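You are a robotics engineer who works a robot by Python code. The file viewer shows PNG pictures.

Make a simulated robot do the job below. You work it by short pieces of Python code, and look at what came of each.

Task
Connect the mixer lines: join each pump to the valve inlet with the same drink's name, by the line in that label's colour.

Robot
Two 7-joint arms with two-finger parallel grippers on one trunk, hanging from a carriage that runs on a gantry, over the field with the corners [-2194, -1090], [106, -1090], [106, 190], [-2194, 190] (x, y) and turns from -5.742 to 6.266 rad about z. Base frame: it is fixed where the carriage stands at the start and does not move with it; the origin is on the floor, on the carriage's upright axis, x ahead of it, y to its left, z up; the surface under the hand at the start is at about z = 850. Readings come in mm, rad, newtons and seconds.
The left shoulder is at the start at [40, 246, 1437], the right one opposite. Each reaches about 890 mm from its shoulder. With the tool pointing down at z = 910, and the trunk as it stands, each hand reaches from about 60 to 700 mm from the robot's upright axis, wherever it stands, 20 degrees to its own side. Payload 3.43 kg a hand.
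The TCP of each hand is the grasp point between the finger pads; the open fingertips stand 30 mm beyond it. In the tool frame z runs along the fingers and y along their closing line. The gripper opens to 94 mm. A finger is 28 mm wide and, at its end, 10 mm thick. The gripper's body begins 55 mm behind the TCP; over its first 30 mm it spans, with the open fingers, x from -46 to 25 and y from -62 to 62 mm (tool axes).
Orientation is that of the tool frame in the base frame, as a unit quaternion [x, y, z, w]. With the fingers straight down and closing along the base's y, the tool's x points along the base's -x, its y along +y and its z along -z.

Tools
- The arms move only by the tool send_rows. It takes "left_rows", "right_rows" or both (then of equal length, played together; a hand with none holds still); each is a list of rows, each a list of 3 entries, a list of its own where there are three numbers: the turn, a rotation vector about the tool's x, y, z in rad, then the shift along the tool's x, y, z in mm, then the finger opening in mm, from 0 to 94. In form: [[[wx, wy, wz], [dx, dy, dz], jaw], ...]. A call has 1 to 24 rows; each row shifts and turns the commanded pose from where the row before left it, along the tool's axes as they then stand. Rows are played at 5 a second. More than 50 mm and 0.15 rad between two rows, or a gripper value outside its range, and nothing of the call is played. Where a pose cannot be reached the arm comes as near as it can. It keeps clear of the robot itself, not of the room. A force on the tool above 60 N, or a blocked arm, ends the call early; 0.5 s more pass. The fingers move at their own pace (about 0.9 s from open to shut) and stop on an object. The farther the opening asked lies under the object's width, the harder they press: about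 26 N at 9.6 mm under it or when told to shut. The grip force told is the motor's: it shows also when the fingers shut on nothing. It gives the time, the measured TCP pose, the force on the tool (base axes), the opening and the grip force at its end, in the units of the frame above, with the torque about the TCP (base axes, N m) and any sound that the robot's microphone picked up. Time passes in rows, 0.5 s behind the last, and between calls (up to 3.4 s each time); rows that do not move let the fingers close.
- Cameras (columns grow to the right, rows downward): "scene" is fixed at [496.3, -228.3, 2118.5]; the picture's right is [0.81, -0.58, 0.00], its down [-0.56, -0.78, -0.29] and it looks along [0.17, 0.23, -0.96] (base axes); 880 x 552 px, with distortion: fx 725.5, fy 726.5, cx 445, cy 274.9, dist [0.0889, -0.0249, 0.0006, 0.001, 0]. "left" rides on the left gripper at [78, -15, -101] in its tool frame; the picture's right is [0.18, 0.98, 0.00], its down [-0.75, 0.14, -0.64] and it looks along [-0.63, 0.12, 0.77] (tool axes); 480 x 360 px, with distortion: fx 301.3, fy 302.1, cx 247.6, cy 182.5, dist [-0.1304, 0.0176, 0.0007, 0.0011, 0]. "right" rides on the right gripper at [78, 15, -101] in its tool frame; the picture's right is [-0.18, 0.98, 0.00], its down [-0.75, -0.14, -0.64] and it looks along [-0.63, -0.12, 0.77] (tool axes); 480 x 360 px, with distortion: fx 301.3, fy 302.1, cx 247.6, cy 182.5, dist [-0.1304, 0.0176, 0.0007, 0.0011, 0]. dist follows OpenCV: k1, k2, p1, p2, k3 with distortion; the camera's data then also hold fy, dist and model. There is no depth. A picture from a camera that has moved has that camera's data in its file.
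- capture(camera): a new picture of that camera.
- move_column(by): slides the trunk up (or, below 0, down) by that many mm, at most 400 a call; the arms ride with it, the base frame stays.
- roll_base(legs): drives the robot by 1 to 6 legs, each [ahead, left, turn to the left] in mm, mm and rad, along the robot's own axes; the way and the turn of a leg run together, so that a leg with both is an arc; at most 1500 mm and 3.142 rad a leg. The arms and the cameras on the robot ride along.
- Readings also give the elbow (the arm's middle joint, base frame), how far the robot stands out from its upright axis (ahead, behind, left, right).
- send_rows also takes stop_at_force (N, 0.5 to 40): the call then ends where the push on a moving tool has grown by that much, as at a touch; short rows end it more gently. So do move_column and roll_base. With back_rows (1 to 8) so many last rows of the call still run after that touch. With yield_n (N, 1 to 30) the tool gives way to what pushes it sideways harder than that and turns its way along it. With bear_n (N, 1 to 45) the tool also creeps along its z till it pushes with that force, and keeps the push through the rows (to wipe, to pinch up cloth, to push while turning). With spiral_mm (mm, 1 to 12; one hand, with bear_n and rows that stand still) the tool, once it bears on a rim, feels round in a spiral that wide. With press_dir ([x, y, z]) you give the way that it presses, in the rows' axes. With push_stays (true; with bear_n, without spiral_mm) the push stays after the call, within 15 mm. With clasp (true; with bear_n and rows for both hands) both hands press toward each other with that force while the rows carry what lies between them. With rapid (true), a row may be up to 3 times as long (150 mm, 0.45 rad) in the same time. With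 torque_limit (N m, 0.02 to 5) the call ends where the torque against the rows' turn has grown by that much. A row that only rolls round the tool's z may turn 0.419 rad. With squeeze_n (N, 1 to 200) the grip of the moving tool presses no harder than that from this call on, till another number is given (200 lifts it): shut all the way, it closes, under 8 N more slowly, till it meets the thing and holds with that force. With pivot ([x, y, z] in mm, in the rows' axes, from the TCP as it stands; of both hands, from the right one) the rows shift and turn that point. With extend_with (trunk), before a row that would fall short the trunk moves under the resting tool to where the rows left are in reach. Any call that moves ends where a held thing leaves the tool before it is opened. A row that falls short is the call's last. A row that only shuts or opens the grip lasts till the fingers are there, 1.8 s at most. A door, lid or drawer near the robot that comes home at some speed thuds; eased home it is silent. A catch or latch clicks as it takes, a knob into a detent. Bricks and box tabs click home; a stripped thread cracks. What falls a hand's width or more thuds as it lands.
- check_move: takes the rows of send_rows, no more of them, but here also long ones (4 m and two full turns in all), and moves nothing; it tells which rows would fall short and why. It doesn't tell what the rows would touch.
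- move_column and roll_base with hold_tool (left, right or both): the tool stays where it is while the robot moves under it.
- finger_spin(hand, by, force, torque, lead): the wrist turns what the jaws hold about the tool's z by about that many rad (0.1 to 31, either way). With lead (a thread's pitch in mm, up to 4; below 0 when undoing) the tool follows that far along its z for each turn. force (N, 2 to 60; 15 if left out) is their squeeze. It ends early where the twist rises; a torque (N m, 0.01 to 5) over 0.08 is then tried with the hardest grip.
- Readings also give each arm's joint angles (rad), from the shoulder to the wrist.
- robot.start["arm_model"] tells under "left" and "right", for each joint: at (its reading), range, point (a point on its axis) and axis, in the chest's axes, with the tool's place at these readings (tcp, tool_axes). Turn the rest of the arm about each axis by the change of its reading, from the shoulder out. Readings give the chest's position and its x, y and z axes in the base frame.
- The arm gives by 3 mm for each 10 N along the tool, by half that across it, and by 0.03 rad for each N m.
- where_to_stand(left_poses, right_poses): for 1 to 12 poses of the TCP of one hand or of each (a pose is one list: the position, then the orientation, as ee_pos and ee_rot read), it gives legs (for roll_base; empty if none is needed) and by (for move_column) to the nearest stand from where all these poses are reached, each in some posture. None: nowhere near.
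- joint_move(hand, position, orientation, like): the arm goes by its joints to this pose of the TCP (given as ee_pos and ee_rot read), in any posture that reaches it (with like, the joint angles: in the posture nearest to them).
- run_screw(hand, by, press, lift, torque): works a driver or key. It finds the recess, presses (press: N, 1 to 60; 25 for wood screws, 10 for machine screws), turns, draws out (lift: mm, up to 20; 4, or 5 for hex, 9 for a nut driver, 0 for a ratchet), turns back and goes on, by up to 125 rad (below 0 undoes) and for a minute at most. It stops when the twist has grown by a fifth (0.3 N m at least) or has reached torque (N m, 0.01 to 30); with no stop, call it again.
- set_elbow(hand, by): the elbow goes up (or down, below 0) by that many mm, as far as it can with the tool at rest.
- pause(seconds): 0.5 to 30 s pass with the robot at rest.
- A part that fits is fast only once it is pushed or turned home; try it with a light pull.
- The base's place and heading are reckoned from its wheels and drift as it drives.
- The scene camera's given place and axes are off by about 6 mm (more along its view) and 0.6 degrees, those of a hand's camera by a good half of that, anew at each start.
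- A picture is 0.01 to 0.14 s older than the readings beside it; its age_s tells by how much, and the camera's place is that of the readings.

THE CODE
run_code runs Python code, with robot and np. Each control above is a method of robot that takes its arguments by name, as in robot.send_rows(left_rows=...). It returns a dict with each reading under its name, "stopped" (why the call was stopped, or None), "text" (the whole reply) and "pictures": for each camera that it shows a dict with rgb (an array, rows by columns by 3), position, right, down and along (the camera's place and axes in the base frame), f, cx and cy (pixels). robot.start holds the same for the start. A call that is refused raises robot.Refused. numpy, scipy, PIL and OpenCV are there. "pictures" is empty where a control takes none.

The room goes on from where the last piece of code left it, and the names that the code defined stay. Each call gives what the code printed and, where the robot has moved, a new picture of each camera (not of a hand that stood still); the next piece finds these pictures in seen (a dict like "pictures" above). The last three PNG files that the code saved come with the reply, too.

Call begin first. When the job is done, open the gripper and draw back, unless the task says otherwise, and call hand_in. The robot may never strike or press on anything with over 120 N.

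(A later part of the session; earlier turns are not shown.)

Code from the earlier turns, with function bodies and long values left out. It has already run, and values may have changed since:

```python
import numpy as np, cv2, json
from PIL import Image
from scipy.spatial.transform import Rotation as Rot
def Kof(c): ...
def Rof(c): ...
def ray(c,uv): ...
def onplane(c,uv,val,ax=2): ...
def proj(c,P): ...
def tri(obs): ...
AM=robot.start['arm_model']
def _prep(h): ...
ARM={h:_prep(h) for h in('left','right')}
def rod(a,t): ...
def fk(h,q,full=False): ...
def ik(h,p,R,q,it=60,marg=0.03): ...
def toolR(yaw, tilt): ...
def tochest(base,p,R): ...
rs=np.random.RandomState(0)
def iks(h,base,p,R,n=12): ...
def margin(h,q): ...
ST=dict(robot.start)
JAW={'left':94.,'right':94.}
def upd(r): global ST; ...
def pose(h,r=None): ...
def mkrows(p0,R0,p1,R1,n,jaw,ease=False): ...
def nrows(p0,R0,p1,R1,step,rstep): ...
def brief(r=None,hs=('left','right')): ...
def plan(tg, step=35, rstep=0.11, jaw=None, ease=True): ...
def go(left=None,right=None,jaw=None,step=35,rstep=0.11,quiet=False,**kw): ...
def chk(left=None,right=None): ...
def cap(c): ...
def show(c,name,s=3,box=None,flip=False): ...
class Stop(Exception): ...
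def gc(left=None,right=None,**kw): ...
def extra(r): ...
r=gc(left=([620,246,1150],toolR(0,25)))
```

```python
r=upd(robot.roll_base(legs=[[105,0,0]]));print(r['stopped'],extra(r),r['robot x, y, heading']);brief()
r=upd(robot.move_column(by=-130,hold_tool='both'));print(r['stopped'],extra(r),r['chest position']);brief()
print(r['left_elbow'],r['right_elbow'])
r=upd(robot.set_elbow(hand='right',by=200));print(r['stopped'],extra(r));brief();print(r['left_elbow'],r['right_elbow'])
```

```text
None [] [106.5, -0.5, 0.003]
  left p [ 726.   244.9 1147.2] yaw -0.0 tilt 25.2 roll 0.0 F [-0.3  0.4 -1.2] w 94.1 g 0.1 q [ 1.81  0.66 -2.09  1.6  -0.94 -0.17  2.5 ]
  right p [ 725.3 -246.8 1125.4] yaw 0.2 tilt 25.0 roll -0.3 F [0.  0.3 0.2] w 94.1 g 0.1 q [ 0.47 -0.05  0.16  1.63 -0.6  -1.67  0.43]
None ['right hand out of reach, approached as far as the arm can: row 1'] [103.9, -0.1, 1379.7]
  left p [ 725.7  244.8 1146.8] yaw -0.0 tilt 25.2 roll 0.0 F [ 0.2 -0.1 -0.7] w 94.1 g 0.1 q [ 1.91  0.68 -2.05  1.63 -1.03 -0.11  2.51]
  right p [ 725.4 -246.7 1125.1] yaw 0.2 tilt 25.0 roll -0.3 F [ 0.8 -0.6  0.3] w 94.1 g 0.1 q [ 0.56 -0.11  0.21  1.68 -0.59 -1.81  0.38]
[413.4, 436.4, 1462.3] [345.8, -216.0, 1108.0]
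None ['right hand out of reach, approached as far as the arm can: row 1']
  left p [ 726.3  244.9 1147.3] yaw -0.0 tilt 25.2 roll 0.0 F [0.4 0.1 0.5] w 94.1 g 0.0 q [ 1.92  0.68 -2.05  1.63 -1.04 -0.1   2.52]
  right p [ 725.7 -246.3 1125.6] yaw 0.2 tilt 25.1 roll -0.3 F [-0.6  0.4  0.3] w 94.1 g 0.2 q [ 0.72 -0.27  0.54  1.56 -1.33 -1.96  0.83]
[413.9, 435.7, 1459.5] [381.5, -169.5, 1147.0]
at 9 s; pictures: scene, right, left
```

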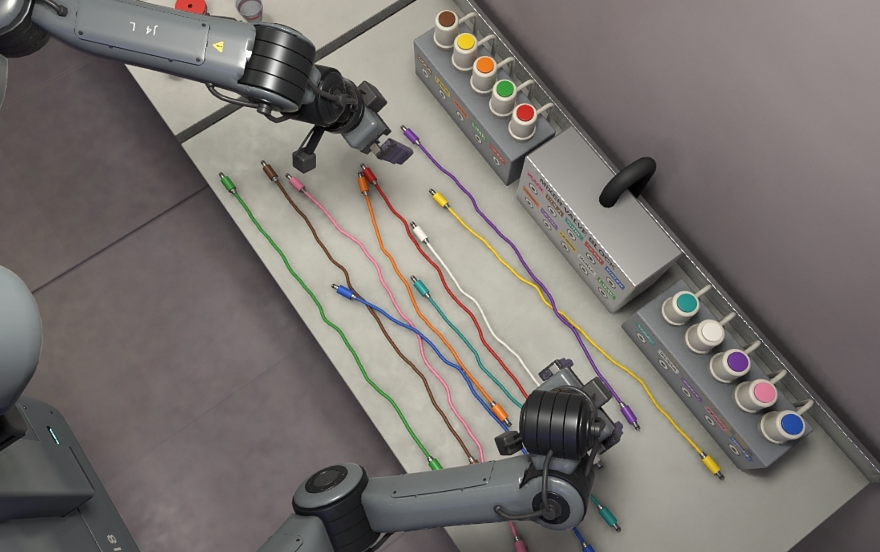

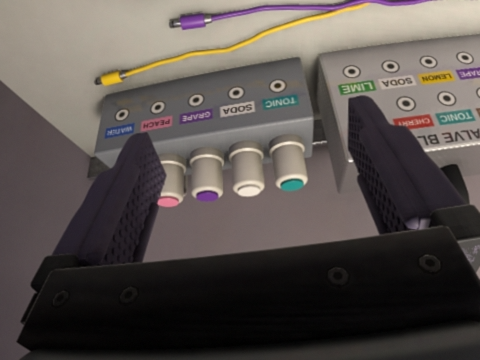

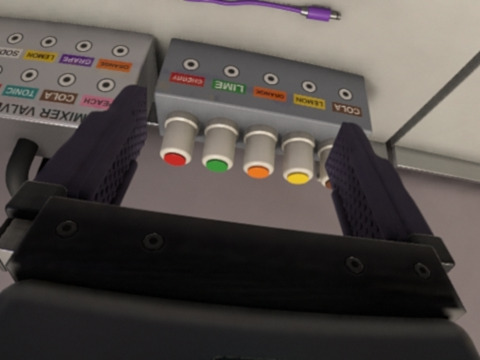

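```python
def swivel(h,q):
    p,R,P,A=fk(h,q,True);s=P[1];w=P[5];e=P[3]
    n=(w-s)/np.linalg.norm(w-s);d=np.array([0,0,-1.]);d=d-n*(d@n);d/=np.linalg.norm(d)
    o=np.cross(n,d)*(1 if h=='left' else -1)
    return np.degrees(np.arctan2((e-s)@o,(e-s)@d))
print(swivel('left',np.array(ST['left_joint angles'])),swivel('right',np.array(ST['right_joint angles'])))
def survey(h,base,p,R,n=40):
    s=iks(h,base,p,R,n);s=sorted(s,key=lambda q:swivel(h,q));last=-999
    for q in s:
        if swivel(h,q)-last>15 and q[0]>-0.5:
            last=swivel(h,q);print('    sw %.0f'%last,q,'m %.2f'%margin(h,q),'elbz %.0f'%(fk(h,q,True)[2][3][2]+base[3]))
for cz in(1280,1380):
  for nm,p,R in[('pick far',[820,330,900],toolR(90,30)),('pick near',[490,450,900],toolR(90,30)),('pick mid',[665,80,900],toolR(90,30)),('ins',[875,183,947],toolR(0,30)),('ins2',[875,40,947],toolR(0,30))]:
    print(cz,nm);survey('left',(104,0,0,cz),p,R,24)
```

```text
120.18718666447748 -21.740129666070786
1280 pick far
1280 pick near
    sw 17 [-0.04  0.24  0.3   2.01 -0.7  -1.98  1.93] m 0.03 elbz 952
    sw 53 [-0.03  0.8  -0.35  2.01  0.69 -1.98  1.3 ] m 0.03 elbz 1037
    sw 131 [ 1.74  0.95 -2.31  1.93 -1.42 -0.41 -2.12] m 0.05 elbz 1296
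1280 pick mid
    sw 171 [ 1.57 -0.37 -2.54  0.74 -1.38  0.47 -2.08] m 0.03 elbz 1254
1280 ins
    sw -17 [ 0.9  -0.18  0.04  0.82  0.46 -1.15 -0.4 ] m 0.22 elbz 1096
    sw 17 [ 0.9   0.04 -0.23  0.85 -0.31 -1.19  0.49] m 0.44 elbz 1092
    sw 34 [ 0.98  0.12 -0.39  0.77 -0.6  -1.09  0.85] m 0.52 elbz 1115
    sw 75 [ 1.2   0.2  -0.91  0.62 -0.9  -0.72  1.41] m 0.57 elbz 1176
    sw 102 [ 1.34  0.21 -1.34  0.58 -0.94 -0.41  1.72] m 0.53 elbz 1210
    sw 127 [ 1.49  0.18 -1.87  0.64 -0.86 -0.06  2.1 ] m 0.58 elbz 1244
1280 ins2
    sw -33 [ 1.09 -0.36 -0.02  0.41  0.51 -0.95 -0.21] m 0.04 elbz 1162
    sw -6 [ 1.03 -0.28 -0.23  0.53  0.28 -1.07  0.09] m 0.12 elbz 1138
    sw 79 [ 1.23 -0.15 -0.75  0.32 -0.59 -0.87  1.15] m 0.25 elbz 1191
    sw 153 [ 1.32 -0.21 -0.85  0.14 -0.63 -0.73  1.22] m 0.10 elbz 1218
    sw 172 [ 1.45 -0.37  2.23  0.26  0.61  0.52 -1.96] m 0.03 elbz 1222
1380 pick far
1380 pick near
    sw -132 [ 1.59 -0.34  2.53  1.81  0.12 -0.05 -1.31] m 0.04 elbz 1362
    sw 21 [ 0.03  0.26  0.3   1.66 -1.44 -1.84  2.68] m 0.03 elbz 1056
    sw 40 [-0.14  0.52 -0.07  1.81 -0.12 -1.69  1.83] m 0.32 elbz 1084
    sw 58 [ 0.14  0.74 -0.73  1.67  1.37 -1.82  0.86] m 0.09 elbz 1123
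    sw 124 [ 1.26  0.94 -1.96  1.68 -1.36 -0.62 -2.27] m 0.11 elbz 1301
    sw 145 [ 1.59  0.76 -2.49  1.72 -1.11 -0.41 -2.12] m 0.07 elbz 1359
1380 pick mid
    sw -21 [ 0.8  -0.36 -0.79  0.38  1.07 -1.53  1.23] m 0.05 elbz 1181
    sw 25 [ 0.7  -0.11 -0.87  0.83  0.32 -1.76  1.94] m 0.24 elbz 1138
1380 ins
    sw -180 [ 1.34 -0.04 -2.53  0.32 -0.49  0.34  2.54] m 0.04 elbz 1276
    sw -112 [ 1.11 -0.2   0.55  0.21  0.53 -0.58 -0.7 ] m 0.17 elbz 1255
    sw -15 [ 0.92 -0.13  0.04  0.49  0.21 -0.87 -0.15] m 0.27 elbz 1202
    sw 9 [ 0.91 -0.04 -0.18  0.51 -0.05 -0.9   0.22] m 0.36 elbz 1197
    sw 41 [ 0.99  0.04 -0.46  0.43 -0.35 -0.81  0.66] m 0.40 elbz 1217
    sw 149 [ 1.16  0.   -0.82  0.15 -0.54 -0.55  1.01] m 0.12 elbz 1265
1380 ins2
at 9 s; pictures: none, as the robot has not moved
```

```python
def iksw(h,base,p,R,seeds=None):
    pc,Rc=tochest(base,p,R);out=[]
    seeds=seeds or [[0.4,0.3,0,1.3,-0.2,-1.2,0.5],[0.3,0.7,-0.3,1.4,-0.3,-1,0.8],[0.5,1.0,-0.9,1.4,-0.5,-0.8,1.2],[0.2,0.6,0.2,1.5,0.3,-1.3,-0.8],[0.8,0.9,-1.3,1.4,-0.6,-0.6,0.0],[0.0,0.5,0.5,1.3,-0.5,-1,0.7]]
    for s in seeds:
        q,ok=ik(h,pc,Rc,s,40)
        if ok:out.append(q)
    return out
def shoulder(h,base):
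    return np.array([base[0],base[1],base[3]])+Rot.from_euler('z',base[2]).apply([40,246.2*(1 if h=='left' else -1),0])
for hd in(-35,-55):
 for cz in(1400,):
  b=(104,0,np.radians(hd),cz);sh=shoulder('left',b);print('hd',hd,cz,sh)
  for nm,x,z,yaw in[('ins',875,947,0),('insU',875,997,0),('pick820',820,900,-90),('pick680',680,900,-90),('pick500',500,900,-90)]:
    line=[]
    for dy in(-500,-400,-300,-200,-100,0,100,200,300):
        s=iksw('left',b,[x,sh[1]+dy,z],toolR(yaw,30))
        if s:
            q=max(s,key=lambda q:margin('left',q));line.append('%d:%.2f/%.0f'%(dy,margin('left',q),swivel('left',q)))
        else: line.append('%d:--'%dy)
    print('  ',nm,' '.join(line))
```

```text
hd -35 1400 [ 277.98  178.73 1400.  ]
   ins -500:-- -400:-- -300:0.81/57 -200:0.82/32 -100:0.88/34 0:0.84/25 100:0.83/106 200:0.97/120 300:0.87/130
   insU -500:-- -400:0.52/51 -300:0.75/51 -200:0.72/29 -100:0.75/28 0:0.76/19 100:0.74/107 200:0.90/120 300:1.01/130
   pick820 -500:-- -400:-- -300:0.39/-25 -200:0.48/99 -100:0.49/105 0:0.49/117 100:0.39/154 200:0.14/-121 300:--
   pick680 -500:0.56/76 -400:0.57/73 -300:0.59/79 -200:0.66/90 -100:0.80/106 0:0.94/122 100:1.04/136 200:1.01/149 300:0.88/159
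   pick500 -500:0.67/56 -400:0.67/60 -300:0.62/71 -200:0.49/54 -100:0.45/78 0:0.45/143 100:0.57/166 200:0.79/180 300:0.79/-171
hd -55 1400 [ 328.62  108.45 1400.  ]
   ins -500:-- -400:0.76/30 -300:0.75/33 -200:0.76/34 -100:0.84/37 0:0.79/27 100:0.68/10 200:0.72/9 300:0.75/-23
   insU -500:-- -400:0.80/50 -300:0.63/30 -200:0.63/2 -100:0.68/27 0:0.66/18 100:0.65/0 200:0.67/-3 300:0.62/-24
   pick820 -500:-- -400:0.49/32 -300:0.63/95 -200:0.76/106 -100:0.99/123 0:1.07/139 100:1.03/154 200:0.69/161 300:--
   pick680 -500:0.65/73 -400:0.68/79 -300:0.81/93 -200:0.78/110 -100:0.72/134 0:0.76/156 100:0.86/170 200:0.67/-172 300:0.15/-165
   pick500 -500:0.72/61 -400:0.75/68 -300:0.54/42 -200:0.39/63 -100:0.32/138 0:0.37/174 100:0.52/-163 200:0.48/-148 300:0.18/-136
at 9 s; pictures: none, as the robot has not moved
```

```python
def curbase():
    c=ST['chest position'];a=ST['chest axes'][0]
    return (c[0],c[1],np.arctan2(a[1],a[0]),c[2])
def ik_sw(h,base,p,R,sw,q=None,it=60):
    pc,Rc=tochest(base,p,R);m=ARM[h];lo=m['rng'][:,0]+.02;hi=m['rng'][:,1]-.02
    if q is None:
        t=np.clip(sw/120,0,1.2);q=np.array([0.4,0.2,0,1.3,0,-1.2,0.3])*(1-t)+np.array([1.3,0.9,-1.9,1.3,-0.6,-0.3,1.5])*t
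    q=np.array(q,float)
    for k in range(it):
        pp,RR,P,A=fk(h,q,True);s0=swivel(h,q)
        e=np.r_[(pc-pp)/300,Rot.from_matrix(Rc@RR.T).as_rotvec(),np.radians((sw-s0+180)%360-180)*0.5]
        if np.linalg.norm(e)<1e-3:return q,True
        g=np.array([np.radians((swivel(h,q+1e-4*np.eye(7)[i])-s0+180)%360-180)/1e-4 if i<5 else 0 for i in range(7)])*0.5
        J=np.r_[np.cross(A,pp-P).T/300,A.T,g[None]]
        dq=J.T@np.linalg.solve(J@J.T+0.001*np.eye(7),e);dq*=min(1,0.4/max(1e-9,abs(dq).max()));q=np.clip(q+dq,lo,hi)
    return q,False
def jm(h,p,R,sw):
    q,ok=ik_sw(h,curbase(),np.array(p,float),R,sw);print('like',q,ok)
    if not ok: raise Stop('no ik')
    r=upd(robot.joint_move(hand=h,position=[float(v) for v in p],orientation=[float(v) for v in Rot.from_matrix(R).as_quat()],like=[float(v) for v in q]))
    print(r['stopped'],extra(r));brief(hs=(h,));print('  swivel',round(swivel(h,np.array(r[h+'_joint angles']))),r[h+'_elbow'])
    return r
gc(right=([690,-280,1140],toolR(0,30)))
r=jm('right',[690,-280,1160],toolR(0,30),85)
```

```text
Traceback (most recent call last):
  File "code9", line 24, in <module>
    gc(right=([690,-280,1140],toolR(0,30)))
    ~~^^^^^^^^^^^^^^^^^^^^^^^^^^^^^^^^^^^^^
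  File "code5", line 6, in gc
    raise Stop(c['text'])
Stop: right hand would fall short: row 1 (row 1: the arm would meet the robot's body; short by 34.0 mm and 0.052 rad; another posture of the arm reaches the last pose; with extend_with the robot looks for a place from which the rows are in reach)
at 9 s; pictures: scene
```

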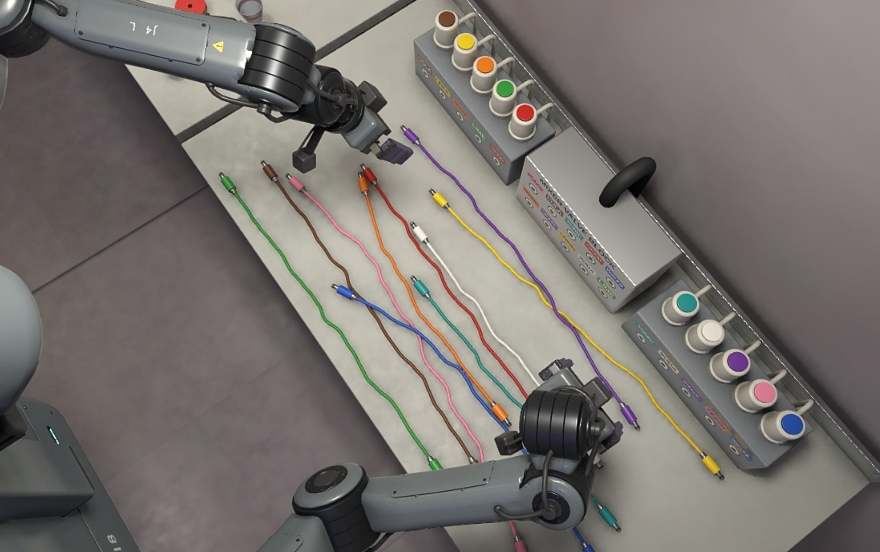

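```python
r=upd(robot.set_elbow(hand='right',by=-45));print(r['stopped'],extra(r));brief();print(r['right_elbow'])
r=jm('right',[680,-280,1160],toolR(0,30),85)
```

```text
None []
  left p [ 726.   244.7 1147.1] yaw -0.0 tilt 25.2 roll 0.0 F [1.2 0.  0.5] w 94.1 g 0.2 q [ 1.92  0.68 -2.05  1.63 -1.04 -0.1   2.51]
  right p [ 725.5 -246.7 1125.4] yaw 0.2 tilt 25.0 roll -0.3 F [-0.7 -0.5  0.6] w 94.1 g 0.0 q [ 0.56 -0.11  0.2   1.68 -0.56 -1.82  0.36]
[348.0, -215.2, 1106.2]
like [ 1.3   0.9  -1.13  1.81 -1.45 -0.5   2.35] False
Traceback (most recent call last):
  File "code10", line 3, in <module>
    r=jm('right',[680,-280,1160],toolR(0,30),85)
  File "code9", line 20, in jm
    if not ok: raise Stop('no ik')
               ^^^^^^^^^^^^^^^^^^^
Stop: no ik
at 10 s; pictures: scene
```

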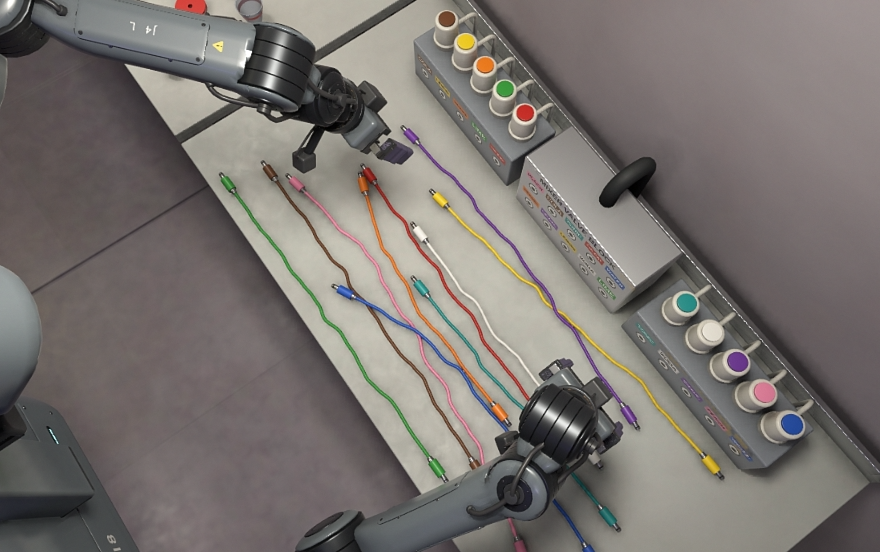

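```python
r=jm('right',[720,-246,1150],toolR(0,28),118)
```

```text
like [ 1.9   0.72 -2.02  1.69 -1.03 -0.18  2.52] True
None []
  right p [ 720.4 -245.6 1149.4] yaw 0.2 tilt 27.9 roll 0.1 F [-0.5  0.  -0.5] w 94.1 g 0.0 q [ 1.86  0.74 -1.95  1.69 -1.07 -0.2   2.49]
  swivel 115 [409.1, -453.6, 1440.1]
at 14 s; pictures: scene, right
```

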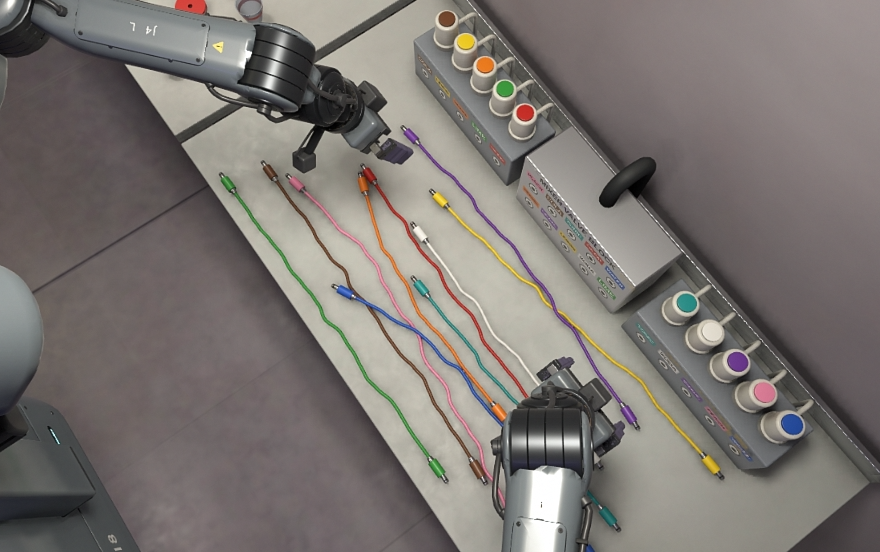

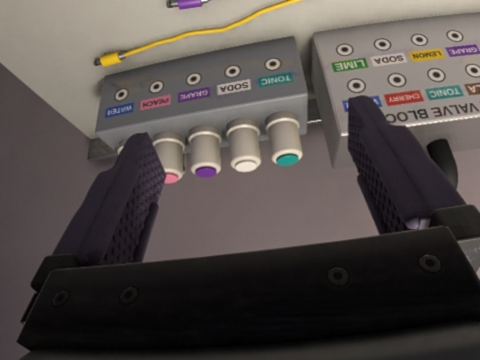

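```python
V=[]
def grab(h):
    c=cap(h);c['hand']=h;c['q']=np.array(ST[h+'_joint angles']);V.append(c);return c
grab('left');grab('right')
views=[(([800,290,1000],toolR(0,30)),([800,-330,1000],toolR(0,30))),
       (([800,200,1000],toolR(0,30)),([800,-220,1000],toolR(0,30))),
       (([780,60,1030],toolR(0,35)),([780,-260,1030],toolR(-15,35))),
       (([780,260,1030],toolR(15,35)),([780,-70,1030],toolR(0,35)))]
for a,b in views:
    try:
        gc(left=a,right=b);robot.pause(seconds=0.5);grab('left');grab('right')
    except Stop as e: print('skip',e)
def sheet(cs,name,cols=2,s=2,flip=True):
    ims=[np.array(Image.fromarray(np.ascontiguousarray(c['rgb'][::-1,::-1] if flip else c['rgb'])).resize((int(480*s),int(360*s)),Image.BICUBIC)) for c in cs]
    while len(ims)%cols: ims.append(np.zeros_like(ims[0]))
    Image.fromarray(np.vstack([np.hstack(ims[i:i+cols]) for i in range(0,len(ims),cols)])).save(name)
sheet(V[2:6],'a.png');sheet(V[6:],'b.png')
```

```text
Traceback (most recent call last):
  File "code12", line 5, in <module>
    grab('left');grab('right')
    ~~~~^^^^^^^^
  File "code12", line 4, in grab
    c=cap(h);c['hand']=h;c['q']=np.array(ST[h+'_joint angles']);V.append(c);return c
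  File "code4", line 60, in cap
    if c!='scene': v['ee']=pose(c,r)
                           ~~~~^^^^^
  File "code4", line 11, in pose
    return np.array(r[h+'_ee_pos'],float),Rot.from_quat(r[h+'_ee_rot']).as_matrix()
                    ~^^^^^^^^^^^^^
KeyError: 'left_ee_pos'
at 14 s; pictures: none, as the robot has not moved
```

```python
r=robot.capture(camera='left');print(r.keys(),r['text'],{k:v for k,v in r['pictures']['left'].items() if k!='rgb'})
def cap(c):
    r=robot.capture(camera=c);v=dict(r['pictures'][c])
    if c!='scene': v['ee']=pose(c);v['hand']=c
    return v
def rest(t=0.5): return upd(robot.pause(seconds=t))
rest()
grab('left');grab('right')
views=[(([800,290,1000],toolR(0,30)),([800,-330,1000],toolR(0,30))),
       (([800,200,1000],toolR(0,30)),([800,-220,1000],toolR(0,30))),
       (([780,60,1030],toolR(0,35)),([780,-260,1030],toolR(-15,35))),
       (([780,260,1030],toolR(15,35)),([780,-70,1030],toolR(0,35)))]
for a,b in views:
    try:
        gc(left=a,right=b);rest();grab('left');grab('right')
    except Stop as e: print('skip',e)
def sheet(cs,name,cols=2,s=2,flip=True):
    ims=[np.array(Image.fromarray(np.ascontiguousarray(c['rgb'][::-1,::-1] if flip else c['rgb'])).resize((int(480*s),int(360*s)),Image.BICUBIC)) for c in cs]
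    while len(ims)%cols: ims.append(np.zeros_like(ims[0]))
    Image.fromarray(np.vstack([np.hstack(ims[i:i+cols]) for i in range(0,len(ims),cols)])).save(name)
sheet(V[2:6],'a.png');sheet(V[6:],'b.png')
for c in V:
    p,R=c['ee'];print(c['hand'],R.T@(c['position']-p),(R.T@Rof(c)).T.ravel().round(4).tolist())
```

```text
dict_keys(['stopped', 'text', 'taken', 'pictures']) taken {'position': array([ 612.5,  231. , 1205.6]), 'right': array([-0.17,  0.98, -0.08]), 'down': array([0.41, 0.14, 0.9 ]), 'along': array([ 0.9 ,  0.12, -0.42]), 'f': 301.3, 'cx': 247.6, 'cy': 182.5, 'fy': 302.1, 'dist': array([-0.13,  0.02,  0.  ,  0.  ,  0.  ]), 'model': 'radial', 'age_s': 0.028}
  left p [799.4 287.2 999. ] yaw 0.2 tilt 29.9 roll -0.1 F [-1.  -0.4  0.2] w 94.1 g 0.1 q [ 1.59  0.56 -2.14  1.21 -0.65 -0.14  2.28]
  right p [ 800.3 -331.7  999.6] yaw -0.3 tilt 29.9 roll -0.2 F [ 0.4  0.  -0.1] w 94.1 g 0.0 q [ 1.52  0.66 -2.02  1.17 -0.67 -0.14  2.13]
  left p [ 797.9  203.5 1003.8] yaw -0.1 tilt 30.0 roll 0.1 F [-0.3  0.8 -0.7] w 94.1 g 0.0 q [ 1.59  0.42 -2.11  1.21 -0.73 -0.19  2.4 ]
  right p [ 799.4 -218.1  999.7] yaw -0.1 tilt 30.0 roll 0.0 F [-0.4 -0.4  1. ] w 94.1 g 0.0 q [ 1.55  0.47 -2.02  1.2  -0.75 -0.23  2.33]
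  left p [ 783.    60.4 1030.2] yaw 0.4 tilt 34.9 roll 0.0 F [-0.1  0.4  0. ] w 94.1 g 0.0 q [ 1.58  0.17 -2.01  1.21 -0.86 -0.37  2.61]
  right p [ 778.8 -260.7 1030.8] yaw -15.2 tilt 35.2 roll -0.3 F [0.5 0.8 0.9] w 94.1 g 0.2 q [ 1.58  0.58 -1.97  1.38 -0.88 -0.46  2.59]
  left p [ 778.8  257.3 1030.4] yaw 15.1 tilt 35.0 roll 0.1 F [0.1 0.  0.9] w 94.1 g 0.0 q [ 1.57  0.57 -1.97  1.37 -0.87 -0.46  2.59]
  right p [ 780.3  -70.8 1030.1] yaw -0.3 tilt 34.9 roll 0.2 F [ 0.4 -0.1  0. ] w 94.1 g 0.0 q [ 1.52  0.23 -1.91  1.23 -0.89 -0.44  2.53]
left [  77.95  -14.   -101.19] [0.1866, 0.9824, -0.0016, -0.7527, 0.1419, -0.6429, -0.6314, 0.1212, 0.7659]
right [  76.82   14.02 -102.03] [-0.1867, 0.9824, 0.0028, -0.7536, -0.1414, -0.642, -0.6303, -0.122, 0.7667]
left [  78.68  -13.93 -102.61] [0.1831, 0.9831, 0.001, -0.7546, 0.1412, -0.6408, -0.6301, 0.1166, 0.7677]
right [  77.4    13.28 -101.08] [-0.1837, 0.983, 0.0021, -0.7541, -0.1396, -0.6418, -0.6306, -0.1195, 0.7669]
left [ 77.89 -14.56 -99.73] [0.1843, 0.9829, -0.0011, -0.7549, 0.1409, -0.6406, -0.6294, 0.1189, 0.7679]
right [ 76.43  14.05 -99.92] [-0.1848, 0.9828, 0.003, -0.7521, -0.1395, -0.6441, -0.6326, -0.1213, 0.765]
left [  78.21  -15.09 -100.76] [0.1855, 0.9826, 0.0009, -0.7533, 0.1428, -0.6419, -0.6309, 0.1184, 0.7667]
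right [ 74.8   14.37 -99.47] [-0.1849, 0.9828, -0.0017, -0.7531, -0.1427, -0.6423, -0.6315, -0.1175, 0.7665]
left [ 78.82 -14.48 -99.12] [0.1843, 0.9829, -0.0004, -0.7519, 0.1407, -0.6441, -0.633, 0.119, 0.765]
right [ 75.25  14.14 -99.53] [-0.183, 0.9831, 0.0006, -0.7554, -0.1403, -0.6401, -0.6292, -0.1176, 0.7683]
at 23 s; pictures: scene, right, left, a.png, b.png
```

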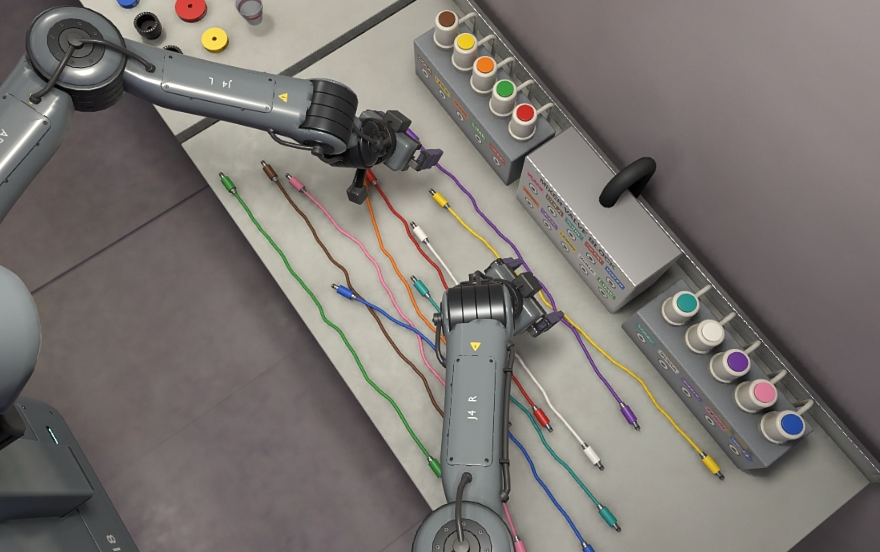

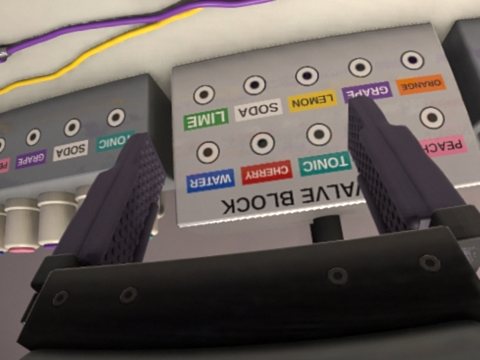

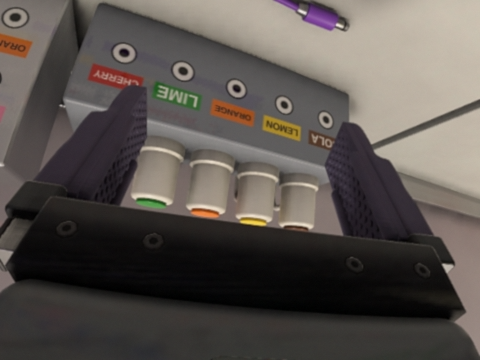

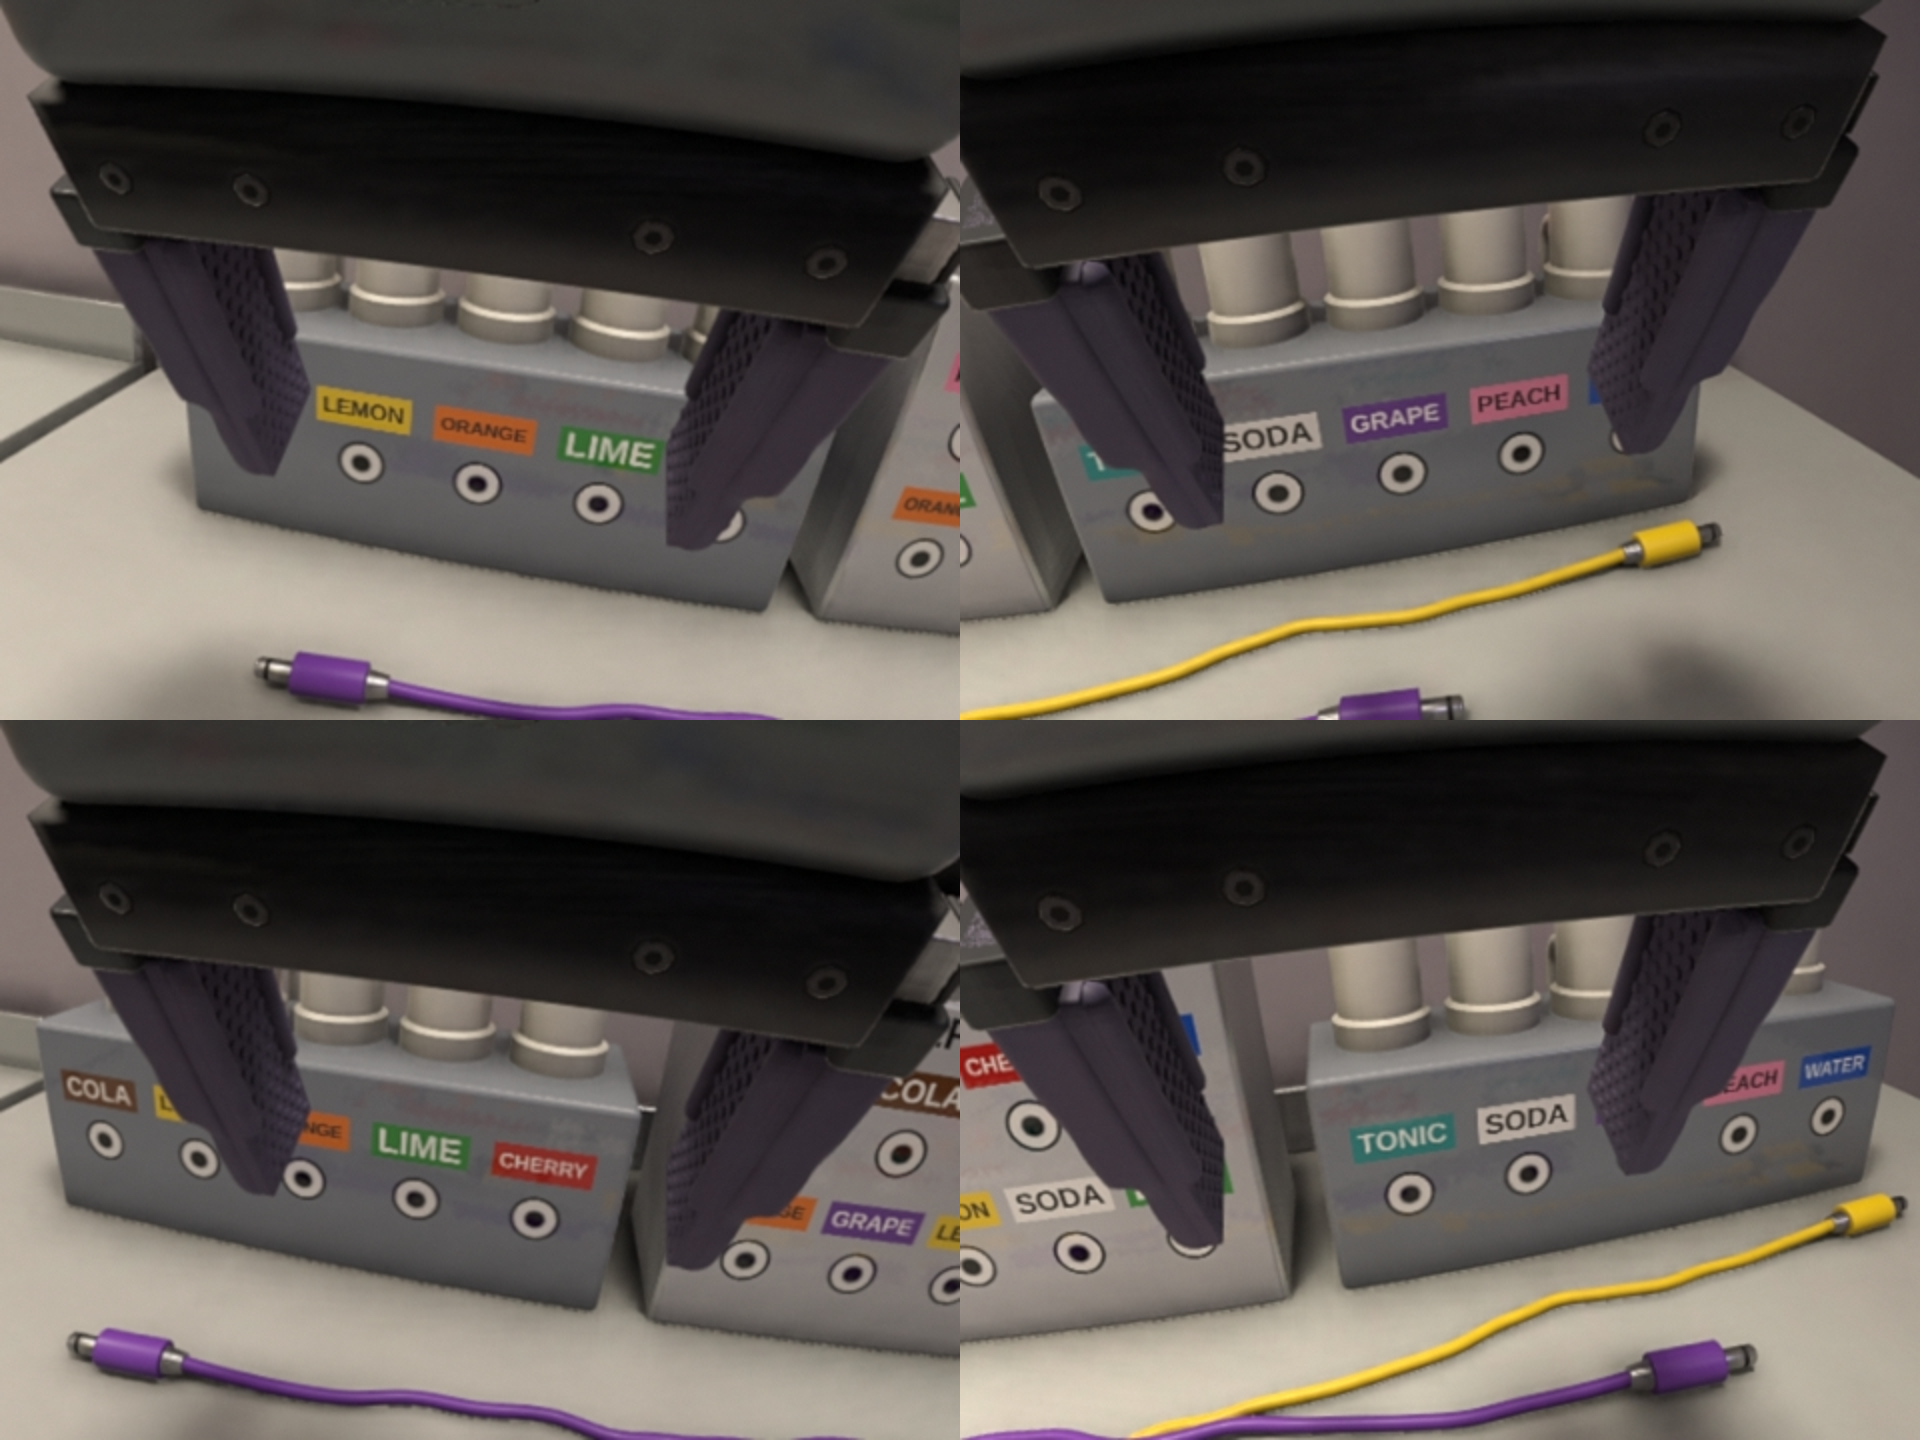

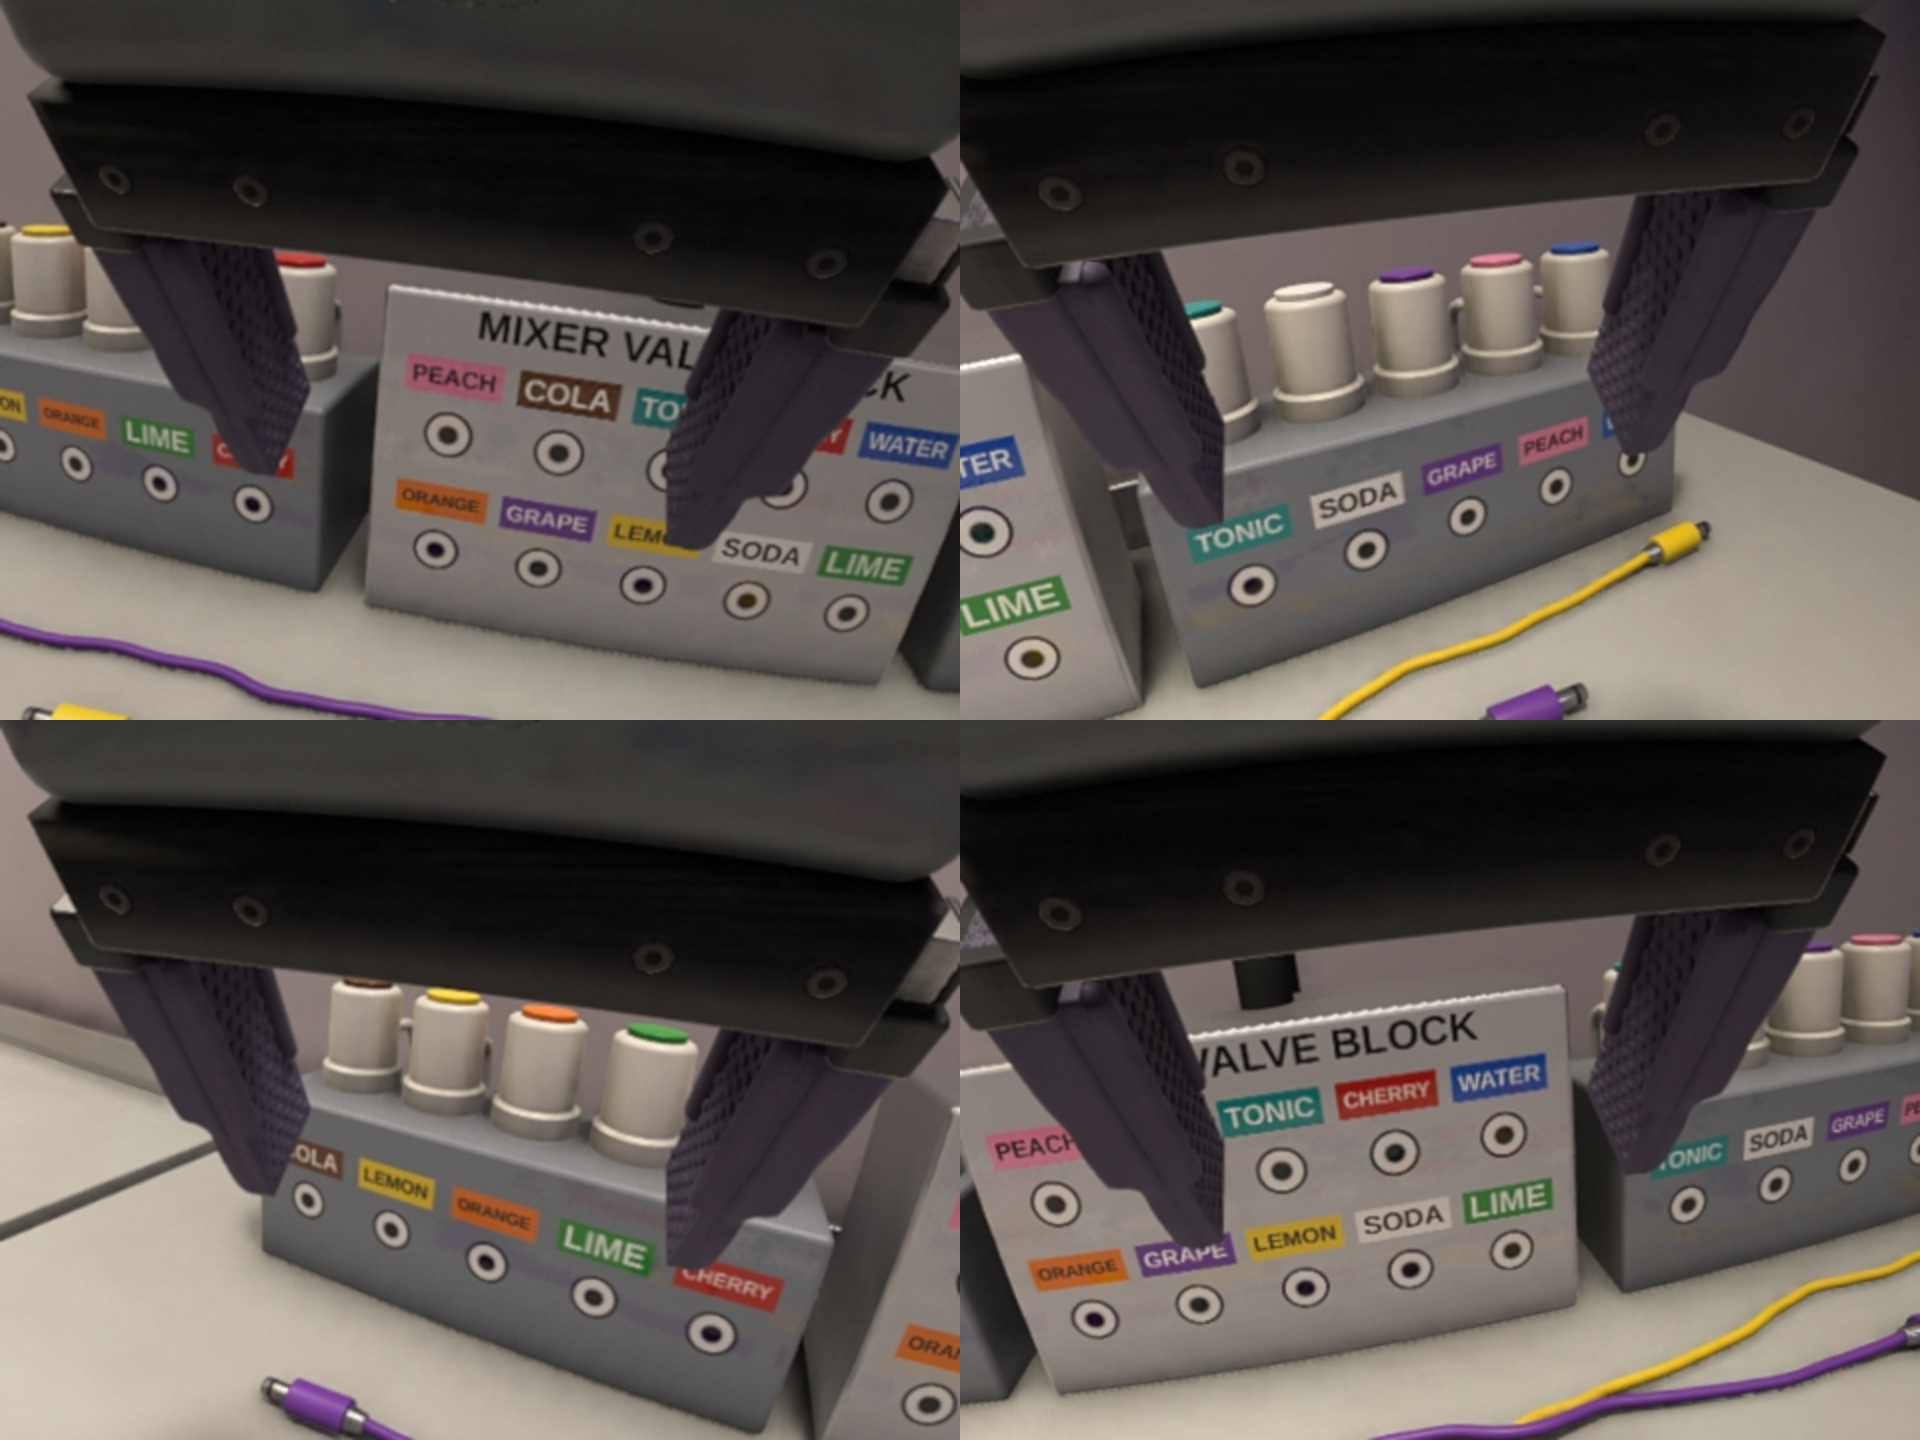

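```python
for i in range(4):
    r=rest(0.5);c=cap('right');p,R=c['ee'];print(r['time_s'],p,r['right_ee_rot'],c['position'],R.T@(c['position']-p),r['chest position'],r['robot x, y, heading'])
print(repr(r['right_ee_rot']),[float(x) for x in c['right']])
def rectx(c,X,y0,y1,z0,z1,s=4):
    ys=np.arange(y0,y1,-1/s);zs=np.arange(z0,z1,-1/s);Y,Z=np.meshgrid(ys,zs)
    uv=fproj(c,np.stack([np.full(Y.shape,float(X)),Y,Z],-1))
    return cv2.remap(c['rgb'],uv[...,0].astype('f4'),uv[...,1].astype('f4'),cv2.INTER_CUBIC)
def fproj(c,P):
    Q=(np.asarray(P,float)-c['position'])@Rof(c);z=np.where(Q[...,2]>1,Q[...,2],np.nan);x=Q[...,0]/z;y=Q[...,1]/z;k1,k2,p1,p2,k3=c['dist']
    r2=x*x+y*y;f=1+k1*r2+k2*r2*r2
    u=(x*f+2*p1*x*y+p2*(r2+2*x*x))*c['f']+c['cx'];v=(y*f+p1*(r2+2*y*y)+2*p2*x*y)*c['fy']+c['cy']
    return np.nan_to_num(np.stack([u,v],-1),nan=-1000)
# rough triangulation of two sockets
def un(x,y): return (479.5-((x%960)+.5)/2+0.0,359.5-((y%720)+.5)/2)
print(tri([(V[2],un(598,503)),(V[4],un(415,1198)),(V[6],un(159,483)),(V[8],un(593,1296))]))
print(tri([(V[3],un(1277,493)),(V[5],un(1528,1172)),(V[7],un(1365,550)),(V[9],un(1774,1184))]))
print(tri([(V[6],un(538,567)),(V[9],un(1198,1303)),(V[4],un(851,1273))]))
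print(tri([(V[6],un(889,500)),(V[9],un(1503,1135)),(V[7],un(989,533))]))
Image.fromarray(np.vstack([rectx(V[9],905,140,-180,1040,850,4),rectx(V[2],905,450,130,970,850,4)])).save('a.png')
```

```text
23.4 [ 780.2  -70.6 1030. ] [0.003, 0.954, 0.001, 0.3] [ 661.6  -56.  1068.6] [ 75.25  14.14 -99.53] [104.7, 0.3, 1378.4] [108.1, -2.6, 0.002]
23.9 [ 780.2  -70.7 1030. ] [0.003, 0.954, 0.001, 0.3] [ 661.6  -56.  1068.6] [ 75.25  14.24 -99.53] [104.7, 0.3, 1378.4] [108.1, -2.6, 0.002]
24.4 [ 780.2  -70.6 1030. ] [0.003, 0.954, 0.001, 0.3] [ 661.6  -56.  1068.6] [ 75.25  14.14 -99.53] [104.7, 0.3, 1378.4] [108.1, -2.6, 0.002]
25.0 [ 780.2  -70.6 1030. ] [0.003, 0.954, 0.001, 0.3] [ 661.6  -56.  1068.6] [ 75.25  14.14 -99.53] [104.7, 0.3, 1378.4] [108.1, -2.6, 0.002]
[0.003, 0.954, 0.001, 0.3] [0.1555, 0.9819, 0.1079]
(array([918.19, 235.55, 897.43]), [array([-0. ,  1.3]), array([0. , 0.5]), array([ 0.2, -0.8]), array([-0. , -0.9])])
(array([ 920.11, -277.83,  903.2 ]), [array([0.2, 0.2]), array([ 1. , -0.9]), array([-1.3,  0.1]), array([0.1, 0.7])])
(array([914.54,  31.24, 896.86]), [array([1.7, 1.2]), array([-1.5, -3.6]), array([-1.2,  2.9])])
(array([ 917.94, -124.28,  959.35]), [array([0.7, 3.7]), array([-1.7, -1.1]), array([ 0.3, -2.6])])
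at 25 s; pictures: scene, a.png
```

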